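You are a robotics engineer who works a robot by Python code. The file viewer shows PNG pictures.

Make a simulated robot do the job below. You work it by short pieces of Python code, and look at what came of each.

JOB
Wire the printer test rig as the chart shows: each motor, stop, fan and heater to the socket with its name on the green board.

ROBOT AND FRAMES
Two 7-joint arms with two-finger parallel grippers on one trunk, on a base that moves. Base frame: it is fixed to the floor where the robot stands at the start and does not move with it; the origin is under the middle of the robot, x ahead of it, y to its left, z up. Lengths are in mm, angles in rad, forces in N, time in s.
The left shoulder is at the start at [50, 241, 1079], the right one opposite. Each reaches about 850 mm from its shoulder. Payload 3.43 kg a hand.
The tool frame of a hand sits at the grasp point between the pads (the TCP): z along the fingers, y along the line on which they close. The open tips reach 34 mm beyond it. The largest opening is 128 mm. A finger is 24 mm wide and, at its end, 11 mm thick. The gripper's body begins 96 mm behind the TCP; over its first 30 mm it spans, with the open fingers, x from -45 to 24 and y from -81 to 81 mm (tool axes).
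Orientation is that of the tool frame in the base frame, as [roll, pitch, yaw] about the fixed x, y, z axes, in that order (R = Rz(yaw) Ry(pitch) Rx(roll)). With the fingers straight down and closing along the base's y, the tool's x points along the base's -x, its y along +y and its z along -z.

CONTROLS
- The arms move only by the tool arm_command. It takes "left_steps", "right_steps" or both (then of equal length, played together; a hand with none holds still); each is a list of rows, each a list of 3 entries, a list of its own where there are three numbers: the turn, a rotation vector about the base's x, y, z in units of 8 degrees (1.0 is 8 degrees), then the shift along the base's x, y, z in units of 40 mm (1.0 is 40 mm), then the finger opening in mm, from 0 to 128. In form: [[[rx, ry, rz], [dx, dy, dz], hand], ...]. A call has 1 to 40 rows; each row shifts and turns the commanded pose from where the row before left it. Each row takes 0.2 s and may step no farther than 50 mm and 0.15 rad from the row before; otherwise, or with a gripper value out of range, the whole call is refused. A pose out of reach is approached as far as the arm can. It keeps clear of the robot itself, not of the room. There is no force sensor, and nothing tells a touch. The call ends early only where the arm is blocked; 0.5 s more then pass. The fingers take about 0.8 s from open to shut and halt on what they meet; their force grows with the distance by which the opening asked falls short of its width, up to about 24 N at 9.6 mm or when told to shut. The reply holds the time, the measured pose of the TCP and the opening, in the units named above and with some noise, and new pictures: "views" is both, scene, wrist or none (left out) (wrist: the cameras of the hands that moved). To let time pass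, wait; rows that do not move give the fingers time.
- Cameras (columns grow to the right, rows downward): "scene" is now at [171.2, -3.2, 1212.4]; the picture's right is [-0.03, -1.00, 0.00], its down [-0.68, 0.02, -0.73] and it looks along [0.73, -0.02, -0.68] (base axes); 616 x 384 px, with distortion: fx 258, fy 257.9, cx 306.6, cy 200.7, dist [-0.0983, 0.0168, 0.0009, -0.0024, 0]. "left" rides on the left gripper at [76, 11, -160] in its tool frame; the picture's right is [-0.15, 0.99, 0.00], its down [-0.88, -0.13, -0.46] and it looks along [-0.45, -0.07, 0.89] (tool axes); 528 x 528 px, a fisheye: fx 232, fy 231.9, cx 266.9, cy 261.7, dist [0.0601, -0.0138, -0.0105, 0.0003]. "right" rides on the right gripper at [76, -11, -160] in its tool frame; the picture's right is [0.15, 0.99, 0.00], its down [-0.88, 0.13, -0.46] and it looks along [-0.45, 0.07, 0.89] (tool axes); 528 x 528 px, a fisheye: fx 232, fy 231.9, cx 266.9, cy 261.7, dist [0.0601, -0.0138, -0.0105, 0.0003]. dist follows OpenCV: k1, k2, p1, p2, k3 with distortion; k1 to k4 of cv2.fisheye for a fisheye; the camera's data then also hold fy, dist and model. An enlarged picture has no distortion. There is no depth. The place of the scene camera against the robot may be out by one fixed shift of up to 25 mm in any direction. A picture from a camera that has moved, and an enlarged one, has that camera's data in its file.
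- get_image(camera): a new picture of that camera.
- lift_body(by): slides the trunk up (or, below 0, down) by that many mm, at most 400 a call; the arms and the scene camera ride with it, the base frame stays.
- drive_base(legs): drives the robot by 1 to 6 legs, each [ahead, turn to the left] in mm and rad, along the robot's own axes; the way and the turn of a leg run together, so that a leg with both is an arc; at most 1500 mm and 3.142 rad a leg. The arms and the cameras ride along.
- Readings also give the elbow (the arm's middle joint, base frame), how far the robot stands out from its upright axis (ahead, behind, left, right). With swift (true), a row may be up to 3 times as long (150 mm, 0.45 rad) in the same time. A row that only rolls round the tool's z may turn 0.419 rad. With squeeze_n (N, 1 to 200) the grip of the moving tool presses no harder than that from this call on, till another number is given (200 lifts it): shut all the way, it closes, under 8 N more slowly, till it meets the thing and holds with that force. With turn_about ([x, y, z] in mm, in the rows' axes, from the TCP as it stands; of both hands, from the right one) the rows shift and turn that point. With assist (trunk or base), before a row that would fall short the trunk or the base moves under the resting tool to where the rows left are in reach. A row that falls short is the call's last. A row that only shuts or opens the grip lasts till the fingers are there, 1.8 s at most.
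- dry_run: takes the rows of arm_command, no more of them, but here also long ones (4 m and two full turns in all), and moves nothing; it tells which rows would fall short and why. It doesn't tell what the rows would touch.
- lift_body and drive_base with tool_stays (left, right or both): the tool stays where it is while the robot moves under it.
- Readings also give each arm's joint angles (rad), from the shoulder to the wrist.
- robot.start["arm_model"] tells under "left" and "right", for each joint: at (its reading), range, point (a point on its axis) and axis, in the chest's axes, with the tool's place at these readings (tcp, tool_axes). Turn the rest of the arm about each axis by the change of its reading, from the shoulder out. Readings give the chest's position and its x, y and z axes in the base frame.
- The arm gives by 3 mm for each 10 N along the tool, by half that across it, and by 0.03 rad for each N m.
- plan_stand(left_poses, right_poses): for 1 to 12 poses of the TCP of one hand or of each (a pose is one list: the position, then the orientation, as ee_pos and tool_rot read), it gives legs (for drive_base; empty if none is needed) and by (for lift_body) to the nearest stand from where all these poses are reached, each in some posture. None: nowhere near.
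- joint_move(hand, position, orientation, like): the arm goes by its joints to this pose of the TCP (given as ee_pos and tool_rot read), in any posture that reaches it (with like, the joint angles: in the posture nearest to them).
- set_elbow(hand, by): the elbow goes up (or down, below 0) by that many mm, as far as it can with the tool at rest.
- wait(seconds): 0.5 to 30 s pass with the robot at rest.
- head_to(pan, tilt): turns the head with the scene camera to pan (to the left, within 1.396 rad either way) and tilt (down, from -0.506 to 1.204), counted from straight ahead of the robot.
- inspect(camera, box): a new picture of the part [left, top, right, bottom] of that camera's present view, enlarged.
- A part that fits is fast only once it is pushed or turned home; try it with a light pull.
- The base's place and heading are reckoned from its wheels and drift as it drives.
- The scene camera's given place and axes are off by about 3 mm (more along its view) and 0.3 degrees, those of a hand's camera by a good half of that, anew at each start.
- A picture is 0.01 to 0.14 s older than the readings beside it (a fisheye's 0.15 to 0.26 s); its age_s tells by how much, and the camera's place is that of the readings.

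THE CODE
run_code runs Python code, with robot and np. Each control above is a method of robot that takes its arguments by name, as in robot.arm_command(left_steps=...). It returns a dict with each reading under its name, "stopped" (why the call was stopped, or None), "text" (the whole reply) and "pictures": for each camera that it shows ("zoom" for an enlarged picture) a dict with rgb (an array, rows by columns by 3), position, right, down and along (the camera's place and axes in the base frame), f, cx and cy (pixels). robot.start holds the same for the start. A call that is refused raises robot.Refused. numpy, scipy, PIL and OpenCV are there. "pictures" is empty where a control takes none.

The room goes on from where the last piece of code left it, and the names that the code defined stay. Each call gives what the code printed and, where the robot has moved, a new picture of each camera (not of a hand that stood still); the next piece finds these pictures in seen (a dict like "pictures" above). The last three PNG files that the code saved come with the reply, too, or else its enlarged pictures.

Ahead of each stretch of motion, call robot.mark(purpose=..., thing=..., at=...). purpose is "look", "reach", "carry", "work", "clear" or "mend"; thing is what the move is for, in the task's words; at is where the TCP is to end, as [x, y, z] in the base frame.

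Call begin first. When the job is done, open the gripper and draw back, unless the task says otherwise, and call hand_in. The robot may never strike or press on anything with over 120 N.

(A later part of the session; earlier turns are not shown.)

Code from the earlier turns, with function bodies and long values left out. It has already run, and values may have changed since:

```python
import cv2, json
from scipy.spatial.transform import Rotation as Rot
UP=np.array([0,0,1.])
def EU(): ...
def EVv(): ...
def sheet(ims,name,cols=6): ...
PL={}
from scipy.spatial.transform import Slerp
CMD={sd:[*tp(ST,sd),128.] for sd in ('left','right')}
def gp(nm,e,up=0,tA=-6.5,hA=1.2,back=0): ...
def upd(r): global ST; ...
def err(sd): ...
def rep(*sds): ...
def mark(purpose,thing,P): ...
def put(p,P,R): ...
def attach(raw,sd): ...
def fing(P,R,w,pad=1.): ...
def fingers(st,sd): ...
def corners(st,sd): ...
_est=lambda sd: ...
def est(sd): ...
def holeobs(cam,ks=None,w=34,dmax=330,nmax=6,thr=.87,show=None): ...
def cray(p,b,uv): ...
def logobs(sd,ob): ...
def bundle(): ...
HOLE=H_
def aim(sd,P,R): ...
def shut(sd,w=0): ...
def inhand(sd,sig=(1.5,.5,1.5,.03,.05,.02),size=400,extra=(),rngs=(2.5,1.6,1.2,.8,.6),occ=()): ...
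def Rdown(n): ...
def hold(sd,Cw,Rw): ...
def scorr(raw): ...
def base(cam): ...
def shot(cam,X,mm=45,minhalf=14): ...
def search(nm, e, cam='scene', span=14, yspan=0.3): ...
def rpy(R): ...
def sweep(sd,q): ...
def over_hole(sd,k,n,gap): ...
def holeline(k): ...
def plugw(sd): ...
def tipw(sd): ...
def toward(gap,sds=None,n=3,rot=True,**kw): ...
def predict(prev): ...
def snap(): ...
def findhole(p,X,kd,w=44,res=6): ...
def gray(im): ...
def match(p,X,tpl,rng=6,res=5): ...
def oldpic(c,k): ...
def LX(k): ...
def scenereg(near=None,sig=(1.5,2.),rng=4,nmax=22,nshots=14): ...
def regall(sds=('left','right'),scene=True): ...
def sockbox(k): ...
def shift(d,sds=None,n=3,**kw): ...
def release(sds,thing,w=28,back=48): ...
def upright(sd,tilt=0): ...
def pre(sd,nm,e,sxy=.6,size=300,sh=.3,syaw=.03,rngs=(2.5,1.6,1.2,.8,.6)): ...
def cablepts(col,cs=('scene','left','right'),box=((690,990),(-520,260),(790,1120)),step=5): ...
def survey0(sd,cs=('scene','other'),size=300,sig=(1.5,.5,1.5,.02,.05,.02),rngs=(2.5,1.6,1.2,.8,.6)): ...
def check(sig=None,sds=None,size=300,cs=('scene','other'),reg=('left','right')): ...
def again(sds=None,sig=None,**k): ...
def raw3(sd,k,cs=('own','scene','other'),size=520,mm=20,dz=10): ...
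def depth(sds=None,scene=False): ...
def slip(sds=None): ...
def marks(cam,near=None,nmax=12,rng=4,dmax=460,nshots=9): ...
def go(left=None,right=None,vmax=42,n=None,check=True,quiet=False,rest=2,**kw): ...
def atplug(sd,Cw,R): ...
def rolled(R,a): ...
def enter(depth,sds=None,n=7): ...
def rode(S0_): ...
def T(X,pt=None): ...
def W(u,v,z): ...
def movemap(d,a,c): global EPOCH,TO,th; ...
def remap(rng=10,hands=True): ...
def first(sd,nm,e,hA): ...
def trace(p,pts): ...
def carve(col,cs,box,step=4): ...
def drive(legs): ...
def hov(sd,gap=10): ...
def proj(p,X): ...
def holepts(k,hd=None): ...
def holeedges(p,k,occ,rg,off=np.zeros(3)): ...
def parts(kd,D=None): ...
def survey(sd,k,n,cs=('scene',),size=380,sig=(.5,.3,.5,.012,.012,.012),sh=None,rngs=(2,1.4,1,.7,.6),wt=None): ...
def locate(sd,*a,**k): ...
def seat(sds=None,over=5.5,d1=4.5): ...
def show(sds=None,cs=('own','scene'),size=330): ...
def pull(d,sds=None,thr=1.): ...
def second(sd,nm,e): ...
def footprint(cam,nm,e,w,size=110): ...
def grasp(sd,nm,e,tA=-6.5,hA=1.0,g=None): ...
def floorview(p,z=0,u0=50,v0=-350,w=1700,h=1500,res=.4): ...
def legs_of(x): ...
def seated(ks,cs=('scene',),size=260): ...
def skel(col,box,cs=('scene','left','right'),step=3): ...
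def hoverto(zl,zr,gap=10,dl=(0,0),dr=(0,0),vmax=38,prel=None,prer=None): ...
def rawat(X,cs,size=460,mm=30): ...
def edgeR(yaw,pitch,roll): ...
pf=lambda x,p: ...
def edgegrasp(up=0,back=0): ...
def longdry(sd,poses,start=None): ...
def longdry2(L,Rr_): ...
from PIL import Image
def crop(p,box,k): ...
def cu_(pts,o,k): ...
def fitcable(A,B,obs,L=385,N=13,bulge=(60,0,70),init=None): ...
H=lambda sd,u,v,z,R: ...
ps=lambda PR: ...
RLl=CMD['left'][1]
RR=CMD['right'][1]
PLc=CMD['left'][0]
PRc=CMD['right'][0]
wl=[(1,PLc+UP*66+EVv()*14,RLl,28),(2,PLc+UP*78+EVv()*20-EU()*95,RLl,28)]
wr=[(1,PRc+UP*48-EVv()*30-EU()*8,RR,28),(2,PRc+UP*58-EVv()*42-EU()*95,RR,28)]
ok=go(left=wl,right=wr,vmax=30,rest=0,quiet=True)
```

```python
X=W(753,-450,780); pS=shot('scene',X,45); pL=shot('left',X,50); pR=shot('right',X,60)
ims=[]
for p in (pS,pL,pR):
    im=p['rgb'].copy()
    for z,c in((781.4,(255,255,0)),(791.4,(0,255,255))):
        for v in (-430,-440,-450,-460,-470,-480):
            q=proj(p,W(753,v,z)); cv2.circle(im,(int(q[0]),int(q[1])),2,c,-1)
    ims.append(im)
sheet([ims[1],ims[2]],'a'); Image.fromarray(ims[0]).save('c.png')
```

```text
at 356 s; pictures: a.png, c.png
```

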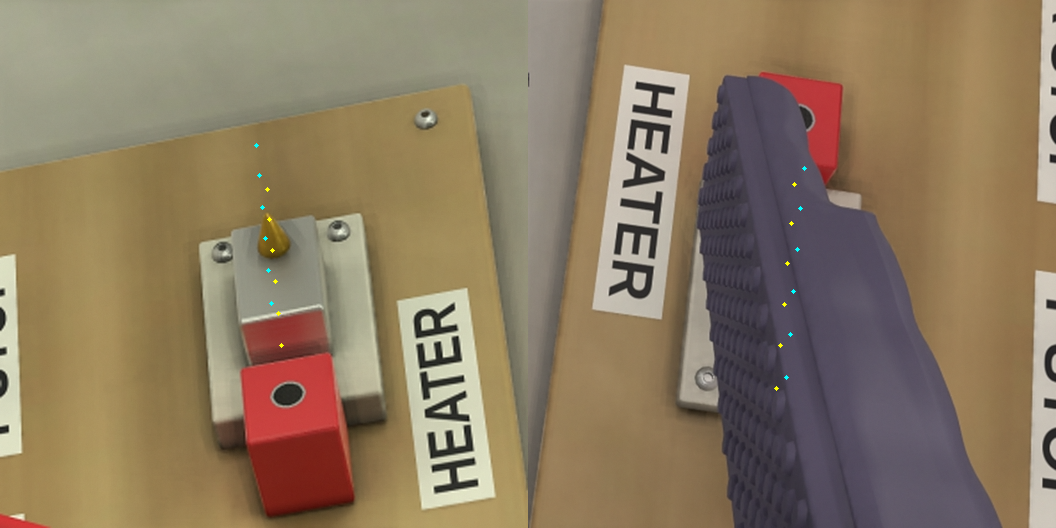

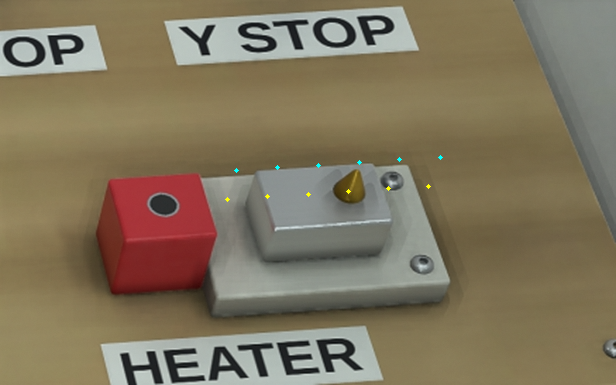

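```python
Pr,Rr=aim('right',*gp('R2',1,up=24,back=4))
RR=CMD['right'][1]; RLl=CMD['left'][1]
wr=[(1.2,W(575,-535,885),upright('right',5),24),(1.95,Pr+UP*26,Rr,24),(2.3,Pr,Rr,24)]
wl=[(.7,W(640,-72,925),Slerp([0,1],Rot.from_matrix([RLl,upright('left',20)]))(.25).as_matrix(),26),(2.2,W(556,-98,866),upright('left',20),24)]
mark('reach','heater lead',gp('R2',1)[0])
ok=go(left=wl,right=wr)
if ok:
    keep=PL['R2',1]
    ims=[search('R2',1,'right',span=6,yspan=.15),pre('right','R2',1,sh=.3,sxy=2)]
    sheet([cv2.resize(i,(400,400)) for i in ims],'a')
```

```text
19 rows
left at [ 560.6 -100.5  868.3] err [ 4.64 -2.47  2.3 ] mrad [-7. -2.  1.] w 24.1 q [ 1.8   0.41 -1.75  2.09 -1.4   1.74  0.07] chest z 1075.0
right at [ 521.7 -561.5  808. ] err [ 8.33  0.33 -2.95] mrad [-1. -2. -4.] w 24.1 q [ 1.89  0.64 -2.33  2.34 -1.72  1.77  0.09] chest z 1075.0
R2 1 ['right'] [ 522.87 -588.4   755.17] yaw -89.9 zt 749.35 rms 0.1
 pre R2 1 plug d [ 0.06 -0.13] yaw d 0.1 hand d [-0.    0.   -0.01] rms 0.1
at 361 s; pictures: scene, right, left, a.png
```

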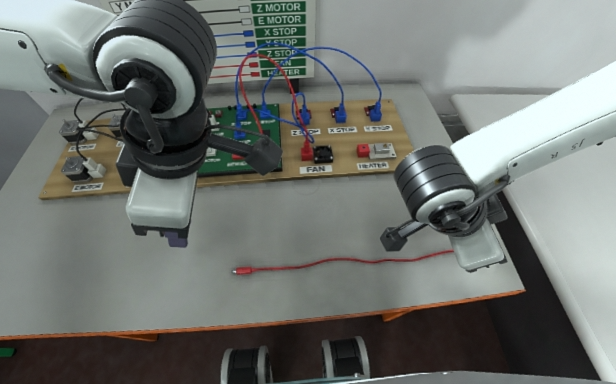

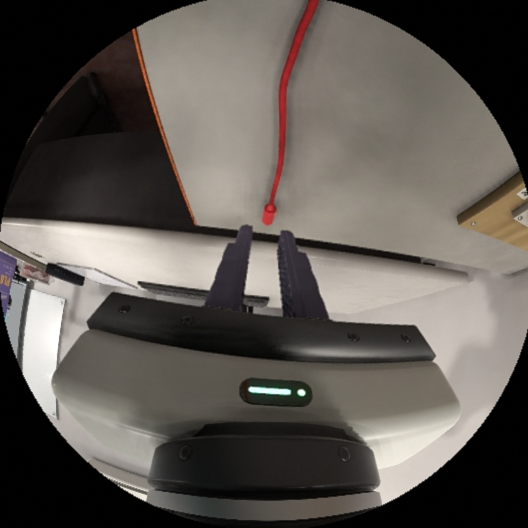

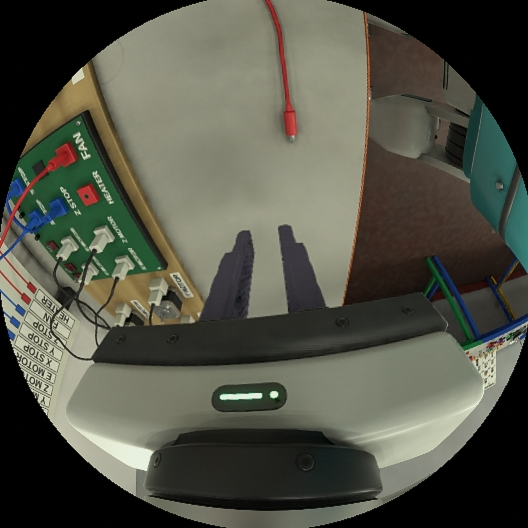

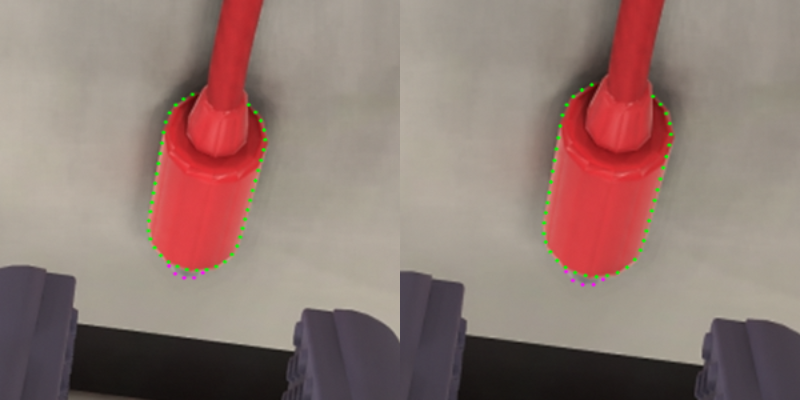

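```python
mark('reach','heater lead',gp('R2',1)[0])
ok=grasp('right','R2',1,hA=.5); print(ok)
ims=inhand('right',sig=(2,.5,2,.02,.02,.02)); sheet(ims+rawat(plugw('right')[0],['right'],size=400,mm=45),'a')
```

```text
grasp right R2 w 10.5 err [ 8.1  0.1 -2.4]
True
 inhand right step [ 0.7  -0.01  0.08] [-0.   0.7 -0.1] total [ 0.7  -0.01  0.08] [-0.   0.7 -0.1] sd [1.62 0.21 0.74] [1.1 0.7 0.8] rms 0.12
at 363 s; pictures: scene, right, a.png
```

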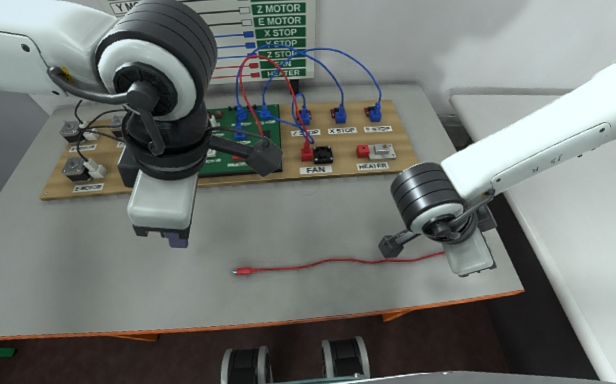

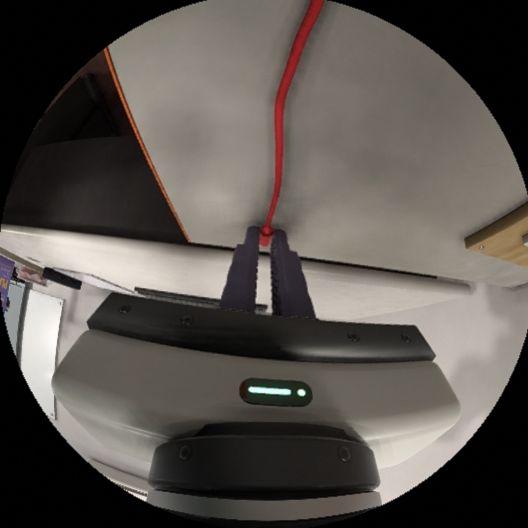

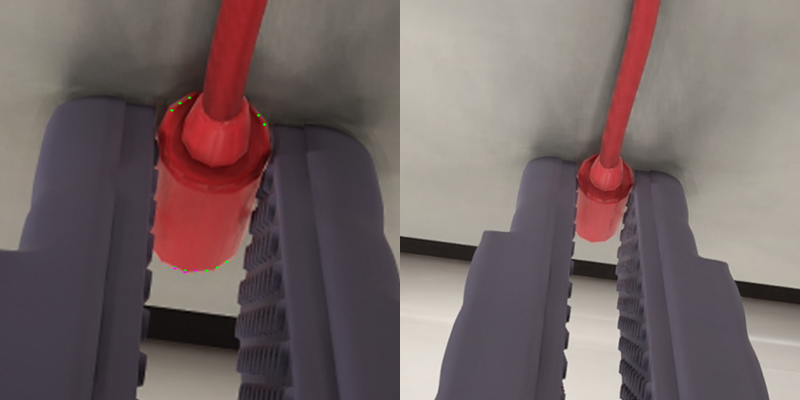

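```python
Cw,Rw=plugw('right'); cu,cv_,_=T(Cw)
Rmid=Slerp([0,1],Rot.from_matrix([Rw,Rdown(-1)]))(.5).as_matrix()
wr=[(.35,CMD['right'][0]+UP*28,CMD['right'][1],0),(1.1,*H('right',cu+6,cv_+40,805,Rmid)),(1.8,*H('right',cu+10,cv_+72,815,Rdown(-1)))]
Pl,Rl=aim('left',*gp('R2',0,up=30,back=4))
wl=[(.7,CMD['left'][0],CMD['left'][1],24),(1.8,Pl+UP*20,Rl,24),(2.15,Pl,Rl,24)]
mark('reach','heater lead',gp('R2',0)[0])
ok=go(left=wl,right=wr)
if ok:
    ims=second('left','R2',0); sheet([cv2.resize(i,(400,400)) for i in ims],'a')
    locate('right'); scenereg(); sheet(survey0('right',cs=('scene',)),'b')
```

```text
21 rows
left at [ 521.3 -193.5  814.9] err [ 4.86 -1.49  3.17] mrad [-5. -4. -0.] w 24.1 q [ 1.74 -0.3  -2.02  1.6  -1.23  1.85  0.22] chest z 1079.3
right at [ 533.9 -544.8  838.5] err [ 9.7  -1.29 -3.29] mrad [-2.  2. -1.] w 10.5 q [ 2.01  1.76 -2.2   2.03 -0.95  1.26 -1.45] chest z 1079.3
 locate left 13 d [-0.9 -0.4 -0.3] [ 0. -0. -2.] sd 0.15 res 0.31 vs cmd [ 4.14 -2.18  2.3 ]
R2 0 ['left'] [ 521.6  -164.73  755.17] yaw 90.6 zt 749.35 rms 0.11
 pre R2 0 plug d [0.01 0.05] yaw d 0.0 hand d [-0.   -0.    0.04] rms 0.1
 locate right 9 d [-0.5 -0.8  0.4] [-1. -2.  0.] sd 0.26 res 0.06 vs cmd [ 8.93 -2.5  -3.45]
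 scenereg 12 d [-0.8  0.   0.6] [ 0.2  0.2 -0.4] res 0.08
  right in hand [-0.1 -0.3  0.3] [-0.  -0.7 -0.8] sd [0.35 0.15 0.18] rms 0.12
at 367 s; pictures: scene, right, left, a.png, b.png
```

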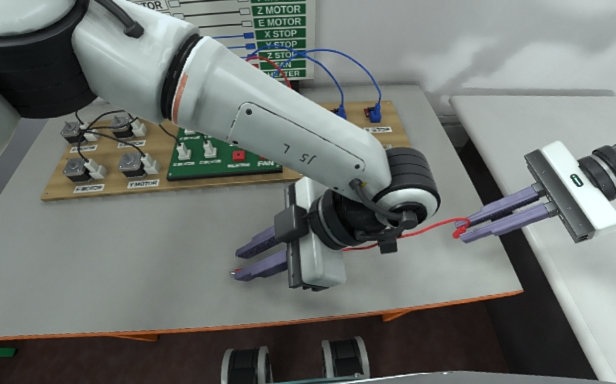

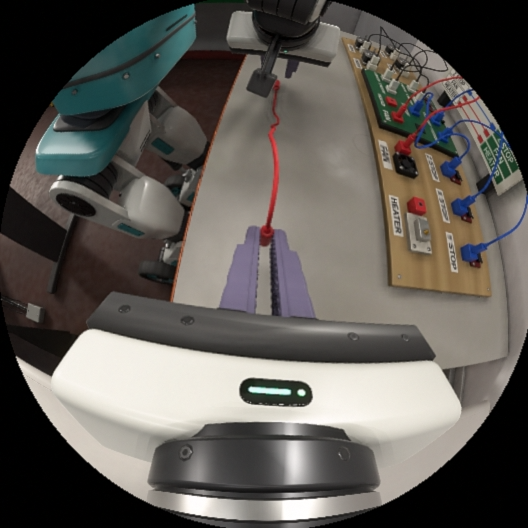

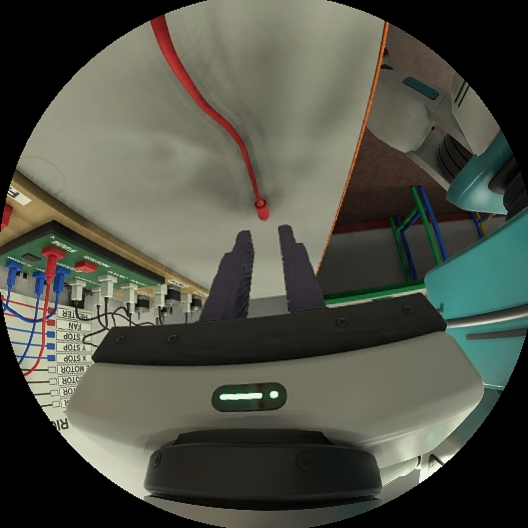

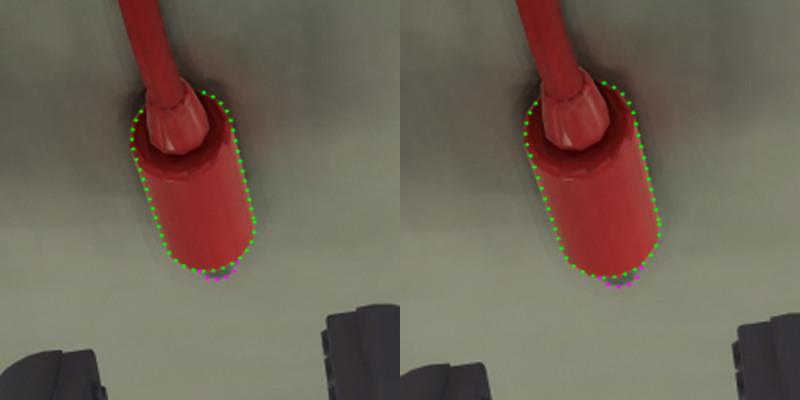

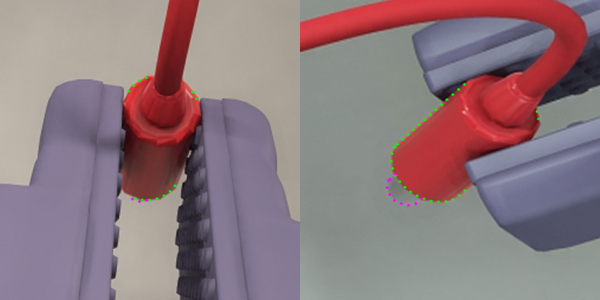

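```python
mark('reach','heater lead',gp('R2',0)[0])
ok=grasp('left','R2',0,hA=1.1); print(ok)
ims=inhand('left',sig=(2,.5,2,.02,.02,.02)); sheet(ims+rawat(plugw('left')[0],['left'],size=400,mm=45),'a')
```

```text
grasp left R2 w 10.2 err [ 5.6 -1.8  1.8]
True
 inhand left step [ 0.85 -0.18  0.95] [0.  0.6 0.3] total [ 0.85 -0.18  0.95] [0.  0.6 0.3] sd [1.6  0.22 0.74] [1.1 0.7 0.8] rms 0.11
at 369 s; pictures: scene, left, a.png
```

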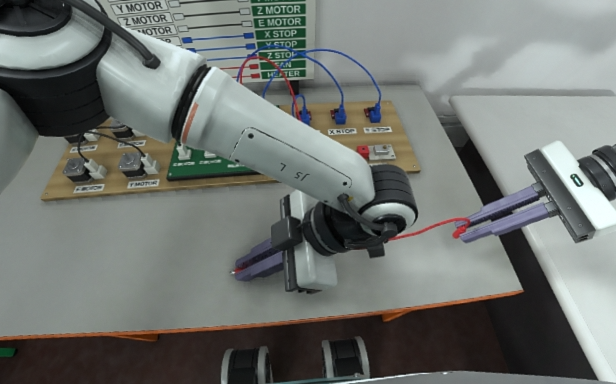

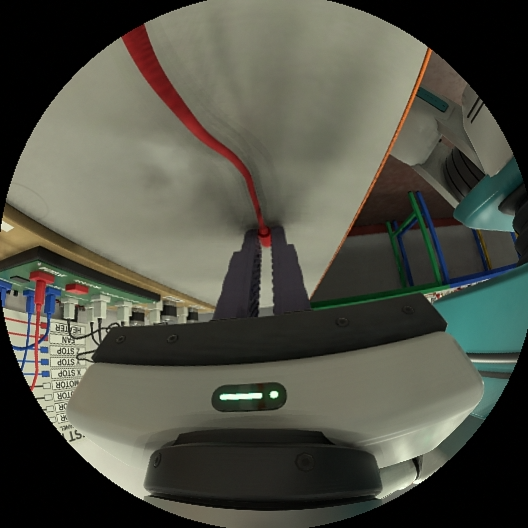

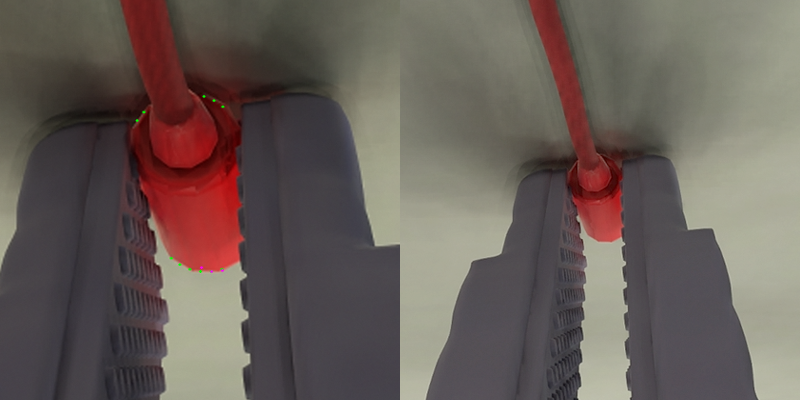

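```python
JOB=dict(left=('bH',1),right=('pH',-1))
Cw,Rw=plugw('left'); cu,cv_,_=T(Cw)
Rmid=Slerp([0,1],Rot.from_matrix([Rw,Rdown(1)]))(.5).as_matrix()
wl=[(.35,CMD['left'][0]+UP*30,CMD['left'][1],0),(1.2,*H('left',560,-162,830,Rmid)),(2.1,*H('left',675,-153,848,Rdown(1))),(2.7,*H('left',748,-153,828,Rdown(1)))]
wr=[(.35,CMD['right'][0]+UP*6,CMD['right'][1],0),(1.2,*H('right',562,-470,835,Rdown(-1))),(2.1,*H('right',675,-420,845,Rdown(-1))),(2.7,*H('right',745,-414,826,Rdown(-1)))]
mark('carry','heater lead',over_hole('left','bH',1,0)[0])
ok=go(left=wl,right=wr,vmax=36)
if ok:
    regall(); sheet(survey0('left')+survey0('right'),'a',cols=3)
    pS2=shot('scene',W(770,-270,850),190); Image.fromarray(pS2['rgb']).save('c.png')
```

```text
22 rows
left at [ 747.1 -125.5  852. ] err [ 5.3  -1.56  2.11] mrad [-5. -6.  6.] w 10.2 q [ 1.42  0.8  -1.53  1.51 -1.01  1.03 -1.07] chest z 1077.9
right at [ 742.8 -440.1  848.6] err [ 7.11 -0.63 -2.75] mrad [-1.  1. -3.] w 10.5 q [ 1.76  0.94 -2.07  1.43 -0.55  1.03 -1.52] chest z 1077.9
 locate left 11 d [-0.1  0.3 -0.3] [-1.  2. -2.] sd 0.2 res 0.15 vs cmd [ 4.52 -2.45  1.7 ]
 locate right 12 d [-0.5 -0.6  0.5] [-4.  1.  0.] sd 0.23 res 0.11 vs cmd [ 7.01 -2.67 -3.09]
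 scenereg 19 d [-0.7 -0.4  0.7] [0.3 0.5 0.2] res 0.18
  left in hand [0.9 0.  0.8] [ 0.1 -0.3  0.7] sd [0.29 0.17 0.17] rms 0.1
  right in hand [-0.6 -0.3  0.5] [-0.1 -0.2 -0.8] sd [0.28 0.14 0.17] rms 0.11
at 373 s; pictures: scene, right, left, a.png, c.png
```

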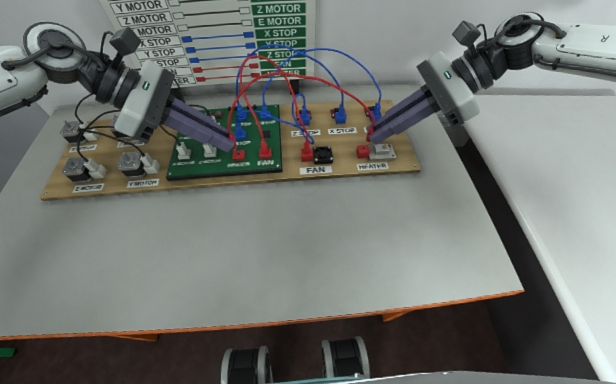

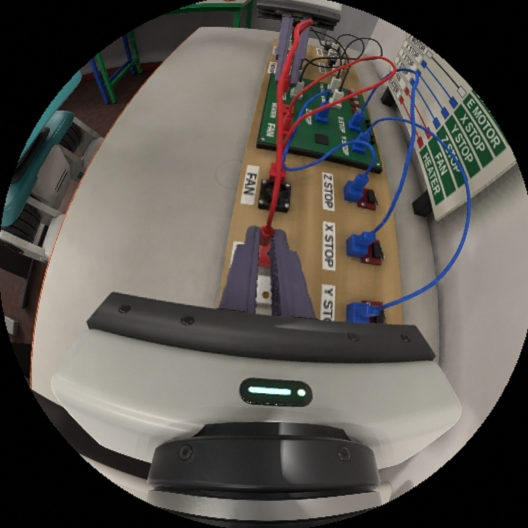

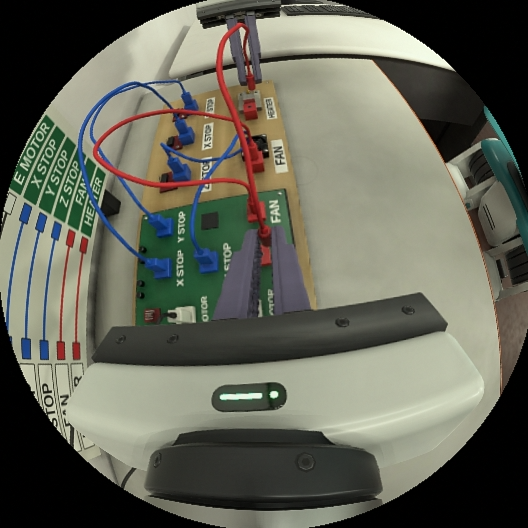

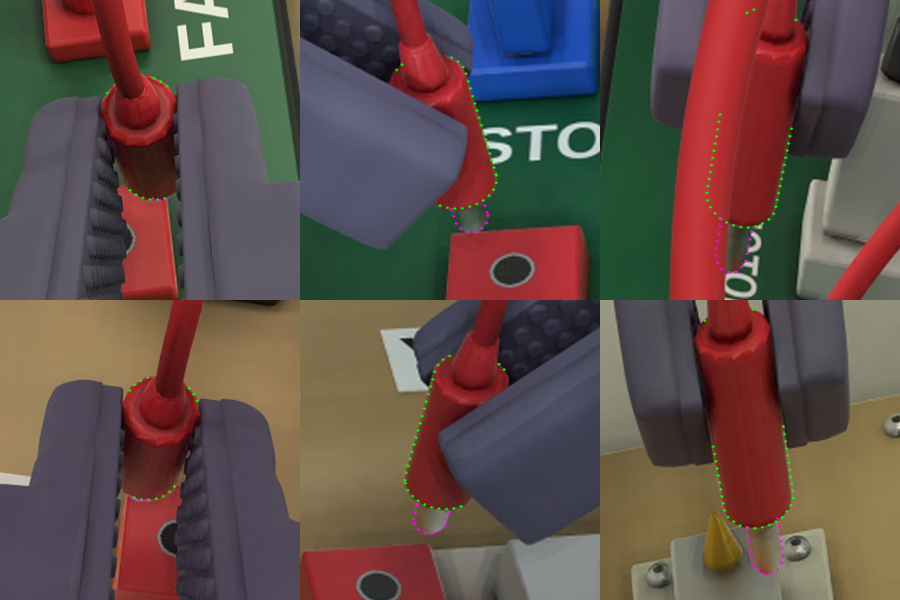

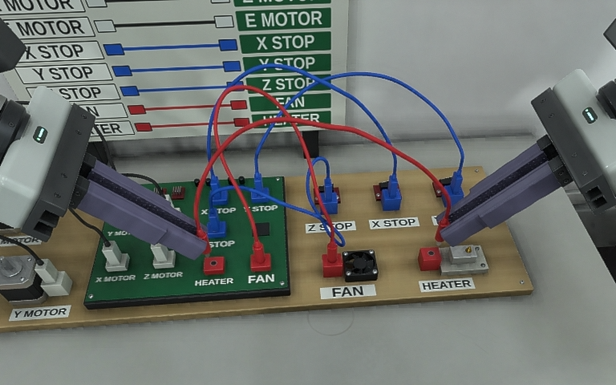

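```python
wp={}
for sd in JOB:
    P,R=hov(sd,6); wp[sd]=[(1,P+UP*9,R,0),(2,P,R,0)]
mark('carry','heater lead',over_hole('left','bH',1,0)[0])
ok=go(**wp,n=6)
if ok:
    regall(); ims=survey('left','bH',1,cs=('scene','other'),size=360)+survey('right','pH',-1,cs=('scene','other'),size=360); sheet(ims,'a',cols=3)
    pS2=shot('scene',W(775,-90,820),60); Image.fromarray(pS2['rgb']).save('c.png')
```

```text
8 rows
left at [ 760.  -124.5  832.2] err [ 6.75 -0.73  0.93] mrad [-4. -4.  7.] w 10.2 q [ 1.37  0.76 -1.52  1.43 -1.    1.02 -1.14] chest z 1077.9
right at [ 756.  -438.6  829.8] err [10.25 -0.39 -2.88] mrad [ 2.  1. -4.] w 10.5 q [ 1.7   0.9  -2.05  1.35 -0.54  1.02 -1.56] chest z 1077.9
 locate left 11 d [-0.5  0.2 -0.2] [-1.  1.  0.] sd 0.18 res 0.06 vs cmd [ 6.24 -1.87  0.63]
 locate right 12 d [-0.6 -0.6 -0.7] [-3.  1. -0.] sd 0.22 res 0.14 vs cmd [ 9.07 -2.41 -4.23]
 scenereg 18 d [-0.9 -0.3  0.7] [0.1 0.1 0.3] res 0.23
  left bH tip-hole [1.79 0.53 4.99] tilt [-0.1 -0.1  0.2] | in hand [0.9 0.  0.8] [ 0.1 -0.2  0.5] hand d [-0.01  0.01 -0.  ] hole pts 4
  right pH tip-hole [2.39 0.34 5.13] tilt [-0.1 -0.1 -0.1] | in hand [-0.7 -0.2  0.5] [-0.  -0.5 -0.7] hand d [0.16 0.07 0.08] hole pts 6
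at 375 s; pictures: scene, right, left, a.png, c.png
```

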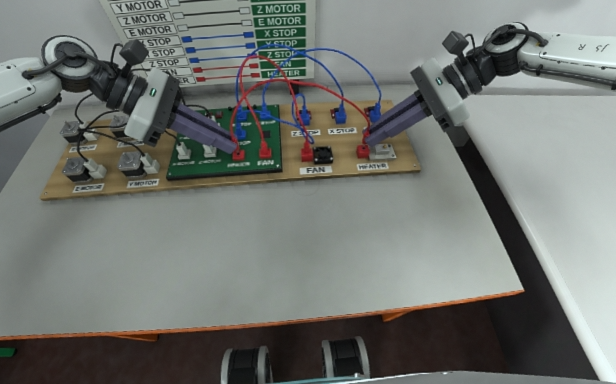

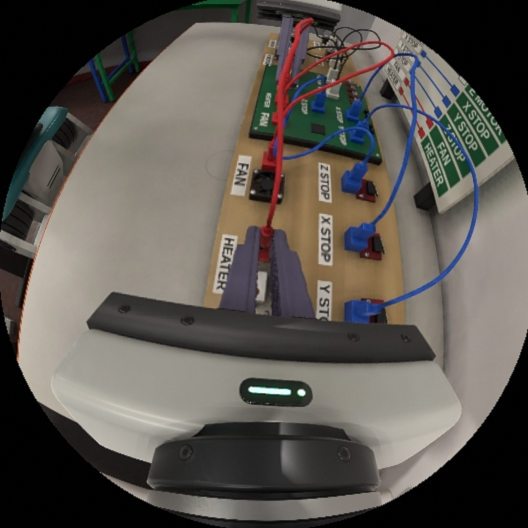

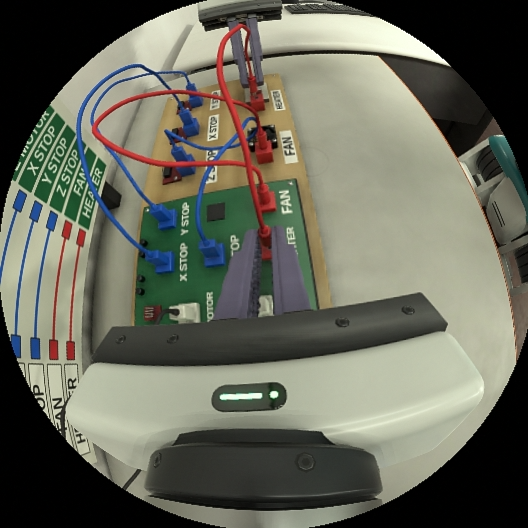

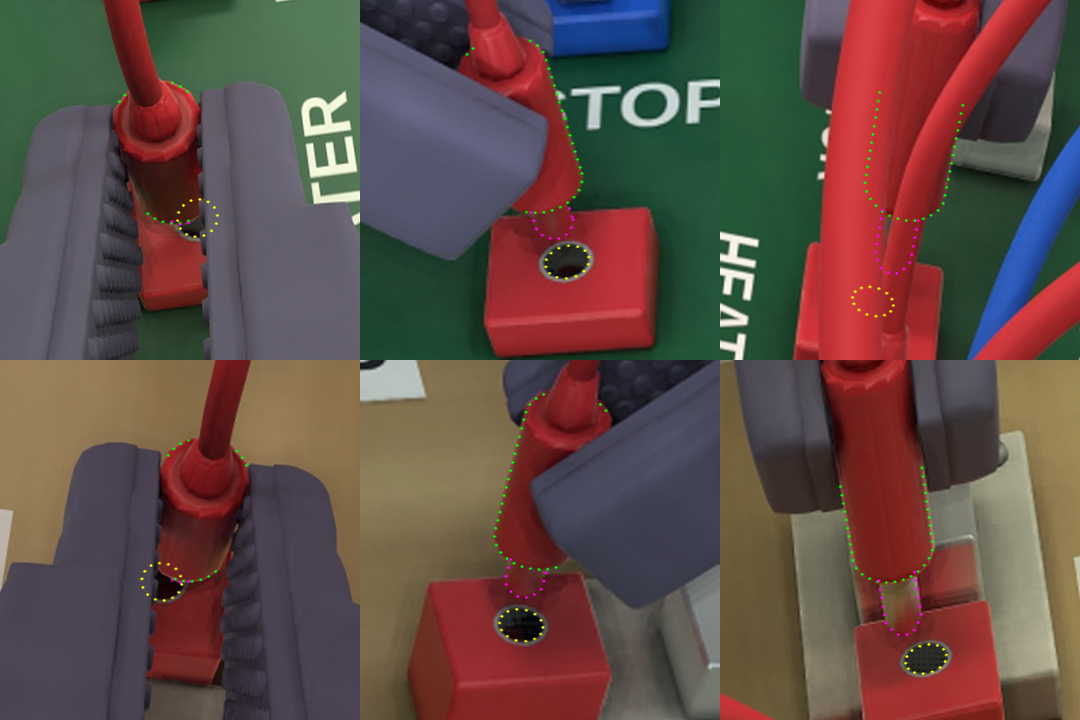

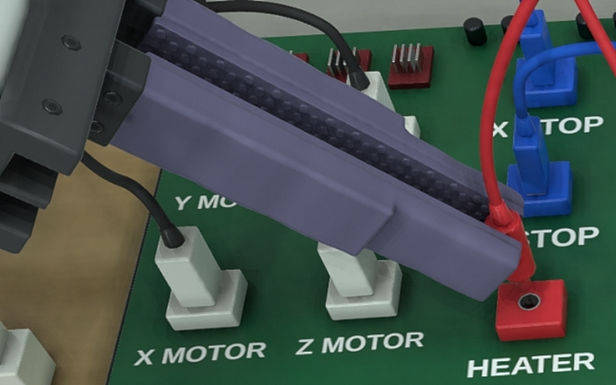

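```python
d={}
for sd in JOB:
    e=HOLE[JOB[sd][0]]-tipw(sd); d[sd]=np.r_[e[:2]*.65,e[2]+2.2]
shift(d,n=3,quiet=True)
regall(); ims=survey('left','bH',1,cs=('scene',),size=360)+survey('right','pH',-1,cs=('scene','other'),size=360); sheet(ims,'a',cols=3); rep()
```

```text
locate left 10 d [ 0.4  0.5 -0.3] [-2.  1.  0.] sd 0.2 res 0.17 vs cmd [ 5.93 -2.94  1.2 ]
 locate right 12 d [-0.3 -0.5 -0.4] [-3.  1. -0.] sd 0.21 res 0.13 vs cmd [ 9.04 -2.5  -4.41]
 scenereg 17 d [-0.9 -0.5  0.7] [0.2 0.1 0.6] res 0.22
  left bH tip-hole [ 0.19 -0.94  2.31] tilt [-0.  -0.2  0.2] | in hand [1.2 0.2 0.8] [ 0.  -0.3  0.5] hand d [ 0.01 -0.05 -0.11] hole pts 8
  right pH tip-hole [ 0.58 -0.31  1.78] tilt [-0.2 -0.1 -0.1] | in hand [-0.6 -0.3  0.7] [-0.  -0.7 -0.7] hand d [ 0.01 -0.07 -0.05] hole pts 5
left at [ 757.  -127.1  829.9] err [ 4.96 -3.    1.42] mrad [-4. -4.  7.] w 10.2 q [ 1.37  0.77 -1.52  1.44 -1.    1.02 -1.14] chest z 1077.9
right at [ 753.8 -439.7  826.6] err [ 9.62 -1.21 -3.15] mrad [ 2.  1. -4.] w 10.5 q [ 1.69  0.9  -2.05  1.36 -0.54  1.02 -1.57] chest z 1077.9
at 376 s; pictures: scene, right, a.png
```

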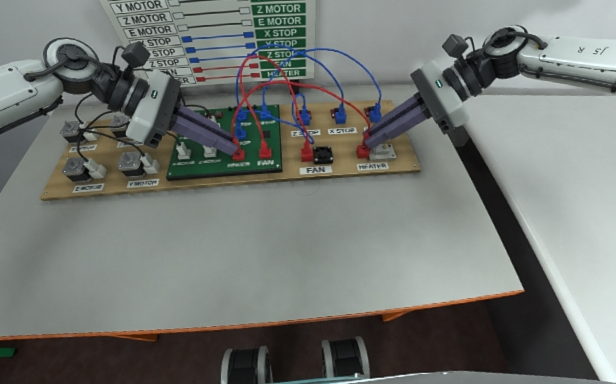

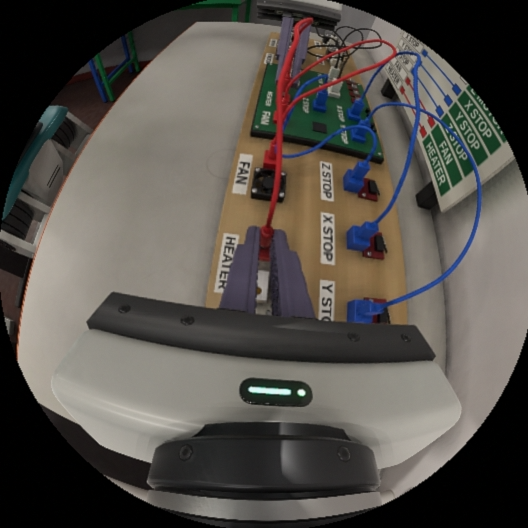

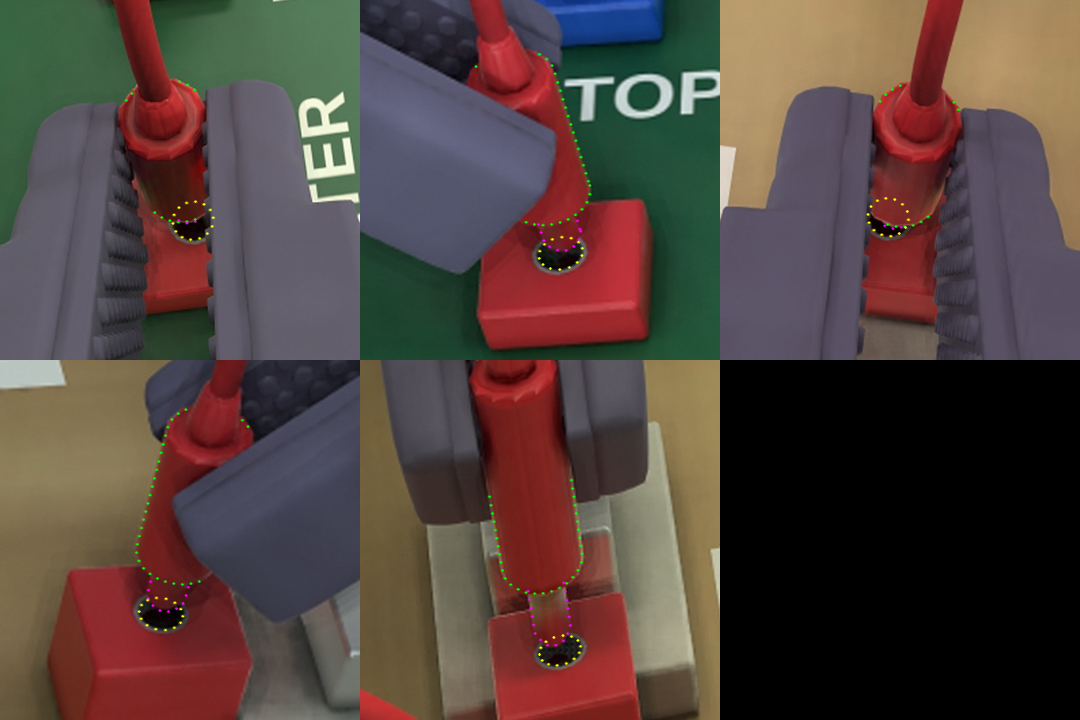

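```python
wp={}
for sd in JOB:
    e=HOLE[JOB[sd][0]]-tipw(sd); c=np.r_[e[:2]*.7,0]; P0,R0=CMD[sd][:2]
    wp[sd]=[(1,P0+c-UP*.4,R0,0),(3,P0+c+UP*(e[2]-4.5),R0,0)]
mark('work','heater lead',over_hole('left','bH',1,-9)[0])
go(**wp,n=5,quiet=True); depth()
dp={sd:HOLE[JOB[sd][0]][2]-tipw(sd)[2] for sd in JOB}; print(dp)
if min(dp.values())>1.7:
    shift({sd:-UP*(8.9-4.5+6.2) for sd in JOB},n=6,quiet=True); depth(); scenereg(np.mean([HOLE[JOB[sd][0]] for sd in JOB],0)); slip()
show(['left','right'],cs=('own','scene','other'),size=360); rep()
```

```text
locate left 11 d [0.7 0.4 0.2] [-0.  0. -1.] sd 0.18 res 0.1 vs cmd [ 5.9  -2.42  3.08]
   left bH tip-hole [ 0.03  0.14 -2.42] w 10.2
 locate right 12 d [-0.1 -1.2  0.1] [-3.  0. -1.] sd 0.2 res 0.09 vs cmd [ 8.69 -2.69 -2.23]
   right pH tip-hole [-0.12 -0.11 -2.2 ] w 10.5
{'left': np.float64(2.4174106737426655), 'right': np.float64(2.1992780832699736)}
 locate left 12 d [-0.5 -0.3  0.3] [-1.  0. -0.] sd 0.16 res 0.09 vs cmd [ 5.73 -2.22  7.21]
   left bH tip-hole [ 0.02  0.07 -8.72] w 10.2
 locate right 12 d [-0.6 -1.1  1. ] [-3. -1. -1.] sd 0.21 res 0.2 vs cmd [ 8.68 -2.86  1.24]
   right pH tip-hole [-0.02 -0.03 -9.18] w 10.5
 scenereg 17 d [-0.8 -0.6  0.6] [0.6 0.3 0.7] res 0.15
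   left rear-face fit [-0.36 -0.21 -0.08] sd [0.26 0.13 0.09] depth 8.35
   right rear-face fit [-0.21 -0.03  0.08] sd [0.18 0.13 0.1 ] depth 8.97
left at [ 758.1 -125.   819.2] err [ 6.19 -1.55  8.12] mrad [-15.  -9.   6.] w 10.2 q [ 1.34  0.76 -1.52  1.42 -1.    1.   -1.18] chest z 1076.9
right at [ 752.8 -440.1  814.3] err [ 9.   -1.91  1.43] mrad [11. -1. -3.] w 10.5 q [ 1.65  0.9  -2.04  1.34 -0.53  1.01 -1.59] chest z 1076.9
at 379 s; pictures: scene, right, left, a.png
```

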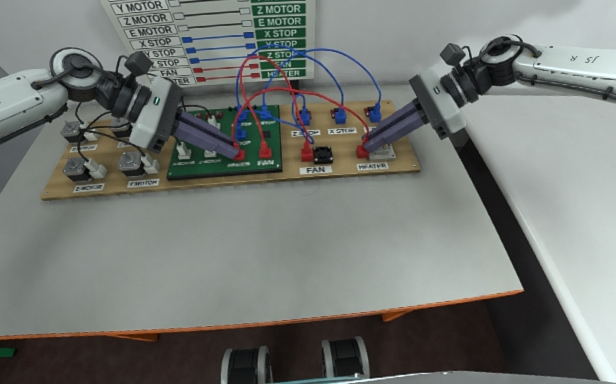

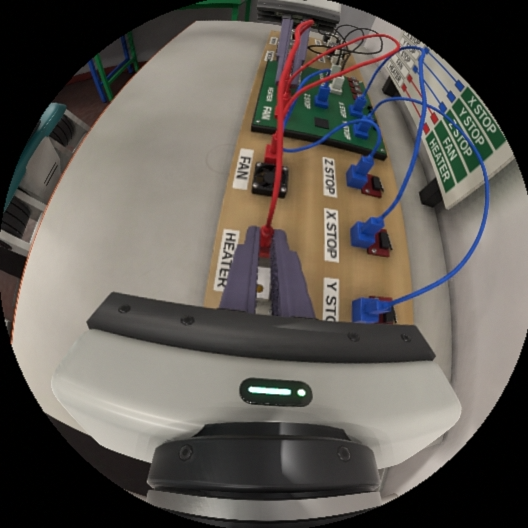

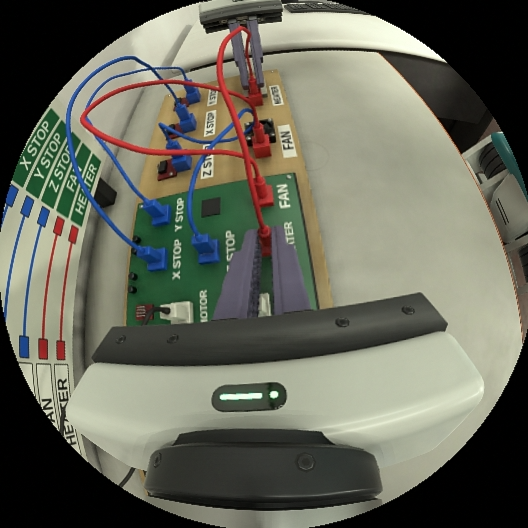

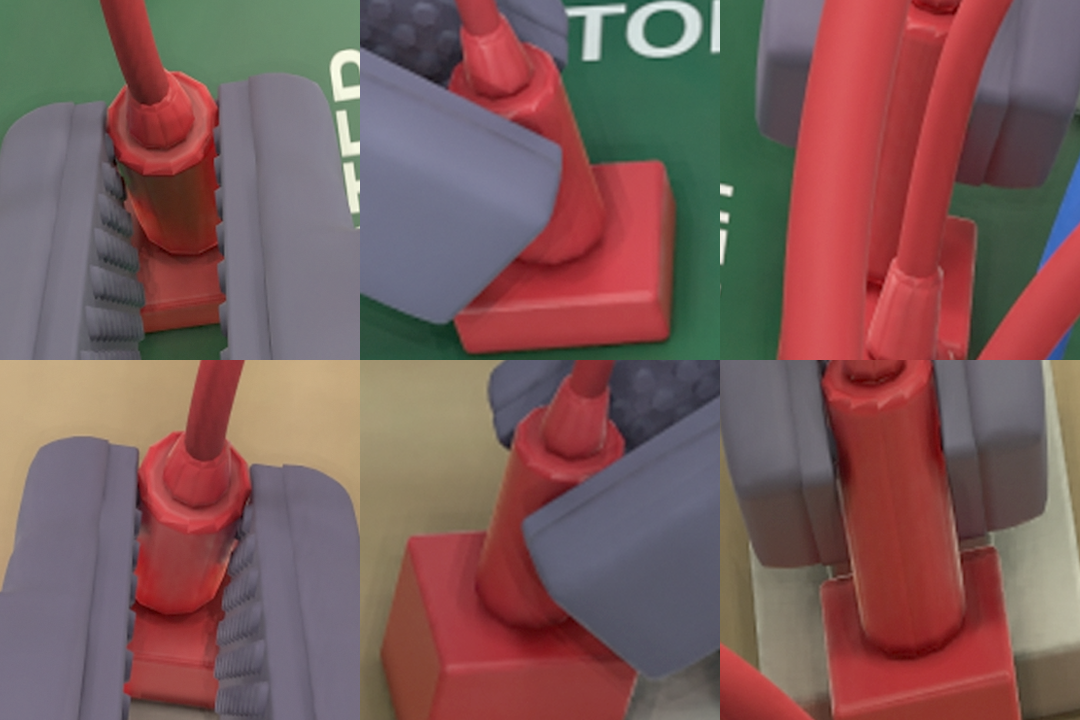

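```python
shift({'left':-UP*2},n=2,quiet=True); depth(['left']); locate('right',near=HOLE['bH']); scenereg(HOLE['bH']); slip(['left']); show(['left'],cs=('own','scene','other'),size=360)
```

```text
locate left 12 d [-0.5 -0.5  0.3] [-1.  0. -1.] sd 0.16 res 0.12 vs cmd [ 5.8  -2.22  8.51]
   left bH tip-hole [ 0.06  0.01 -9.38] w 10.2
 locate right 13 d [-0.7 -1.   0.8] [-4. -0. -1.] sd 0.24 res 0.23 vs cmd [ 8.57 -2.68  1.07]
 scenereg 19 d [-0.7 -0.4  0.6] [0.4 0.3 0.3] res 0.16
   left rear-face fit [-0.5  -0.18 -0.03] sd [0.26 0.12 0.1 ] depth 8.88
at 380 s; pictures: scene, a.png
```

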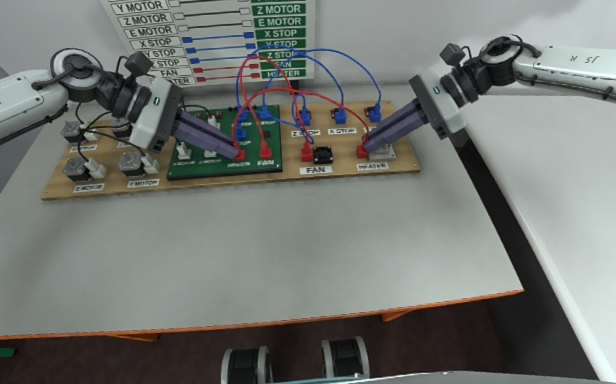

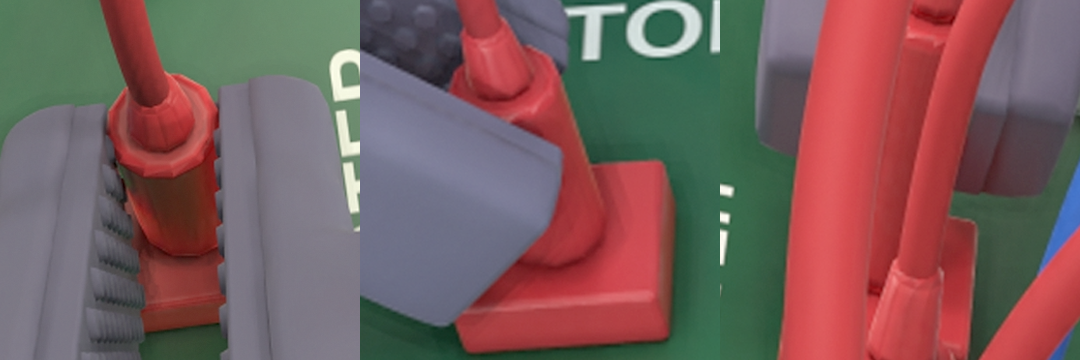

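```python
mark('work','heater lead',CMD['left'][0])
ok=pull(dict(left=9.3,right=7.2)); print(ok)
if ok:
    print(release(['left','right'],'heater lead',w=24,back=58)); rep()
    pS2=shot('scene',W(790,-230,850),250); Image.fromarray(pS2['rgb']).save('c.png')
    pS3=shot('scene',W(785,-60,840),80); Image.fromarray(pS3['rgb']).save('b.png')
    pR=shot('right',W(780,-70,850),80); sheet([pR['rgb']],'a')
```

```text
locate left 11 d [-0.2  0.  -0.8] [-2.  0. -1.] sd 0.18 res 0.14 vs cmd [ 5.89 -2.59 -0.5 ]
   left bH tip-hole [-0.03  0.09 -9.37] w 10.2
 locate right 12 d [-0.5 -0.1 -0.2] [-3.  2. -1.] sd 0.2 res 0.13 vs cmd [ 8.83 -2.29 -5.36]
   right pH tip-hole [-0.12 -0.14 -9.  ] w 10.5
moved {'left': 0.01, 'right': 0.37}
True
True
left at [757.1 -84.8 860.2] err [ 5.45 -2.41  0.79] mrad [-5. -4.  6.] w 24.5 q [ 1.4   0.85 -1.48  1.44 -0.97  1.12 -1.18] chest z 1078.8
right at [ 753.6 -479.8  856.7] err [10.39 -0.21 -4.01] mrad [-5.  3. -2.] w 24.6 q [ 1.74  0.96 -2.02  1.32 -0.56  1.15 -1.57] chest z 1078.8
at 383 s; pictures: scene, right, left, c.png, b.png, a.png
```

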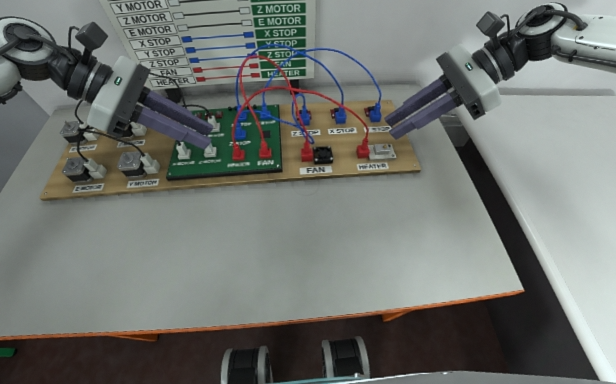

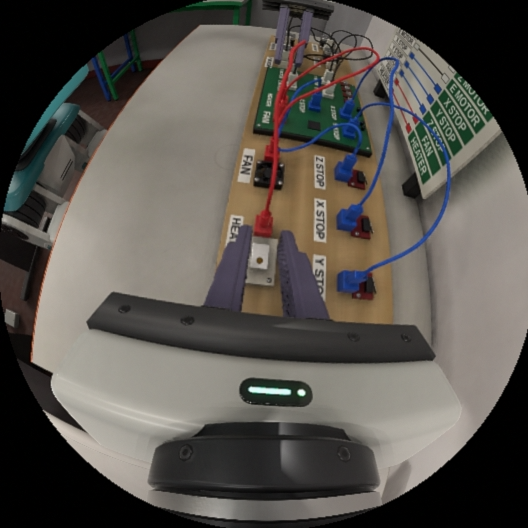

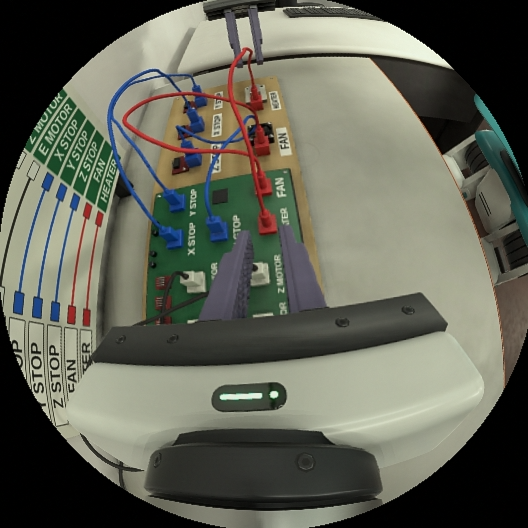

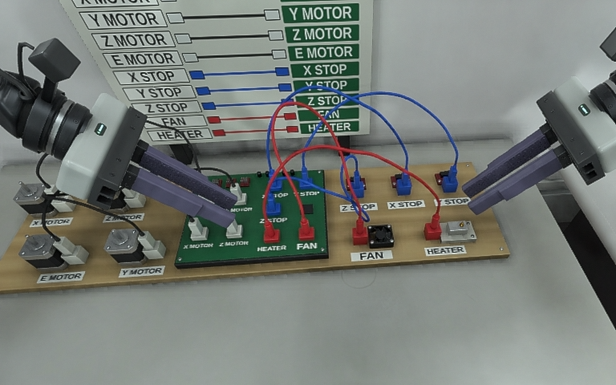

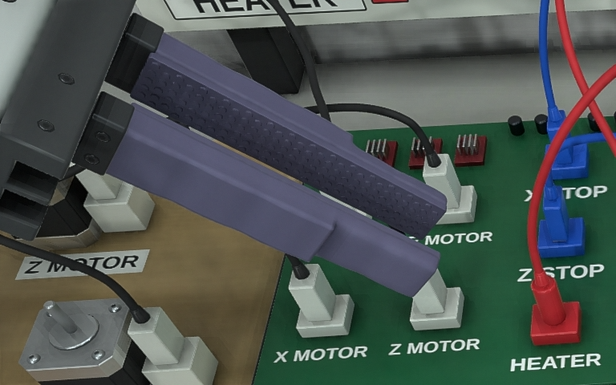

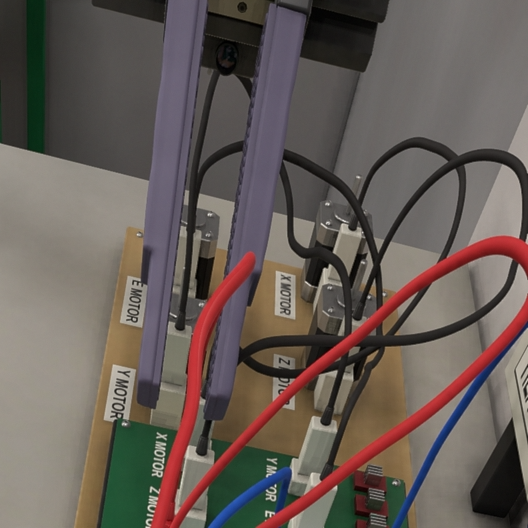

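```python
RLl=CMD['left'][1]; RR=CMD['right'][1]; PLc=CMD['left'][0]; PRc=CMD['right'][0]
mark('clear','heater lead',W(545,90,965))
wl=[(.8,PLc+UP*58+EVv()*8-EU()*6,RLl,24),(1.5,W(650,-35,945),RLl,24),(2.6,W(540,110,965),RLl,80)]
wr=[(.8,PRc+UP*45-EVv()*20-EU()*15,RR,24),(1.5,W(650,-520,935),RR,24),(2.6,W(540,-545,965),RR,80)]
ok=go(left=wl,right=wr,vmax=34,rest=3)
scenereg()
ks=['pX','bX','pY','bY','pZ','bZ','pE','bE','pXS','bXS','pYS','bYS','pZS','bZS','pF','bF','pH','bH']
sheet(seated(ks,size=250),'a',cols=6)
pS2=shot('scene',W(830,-130,850),290); Image.fromarray(cv2.resize(pS2['rgb'],None,fx=2,fy=2,interpolation=cv2.INTER_CUBIC)).save('c.png')
```

```text
21 rows
left at [547.4 106.7 965.7] err [ 7.36 -3.27  0.7 ] mrad [-3. -1.  4.] w 80.4 q [ 1.52  1.71 -1.34  1.93 -0.74  1.52 -1.3 ] chest z 1078.1
right at [ 548.4 -546.6  961.6] err [ 8.4  -1.56 -3.4 ] mrad [ 1.  1. -1.] w 80.2 q [ 2.12  1.71 -1.9   1.99 -0.8   1.51 -1.21] chest z 1078.1
 scenereg 20 d [-0.5 -0.4  0.7] [0.4 0.6 0.3] res 0.18
pX gap -0.36 +-0.15 | bX gap -0.14 +-0.22 | pY gap -0.01 +-0.20 | bY gap 0.06 +-0.23 | pZ gap -0.14 +-0.17 | bZ gap 0.64 +-0.27 | pE gap -0.19 +-0.17 | bE gap -0.24 +-0.25 | pXS gap -0.11 +-0.42 | bXS gap -0.34 +-0.29 | pYS gap -0.23 +-0.22 | bYS gap 0.03 +-0.32 | pZS gap -0.39 +-0.35 | bZS gap -0.21 +-0.36 | pF gap -0.06 +-0.35 | bF gap 0.29 +-0.32 | pH gap -0.39 +-0.36 | bH gap 0.49 +-0.33 |
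at 388 s; pictures: scene, right, left, a.png, c.png
```

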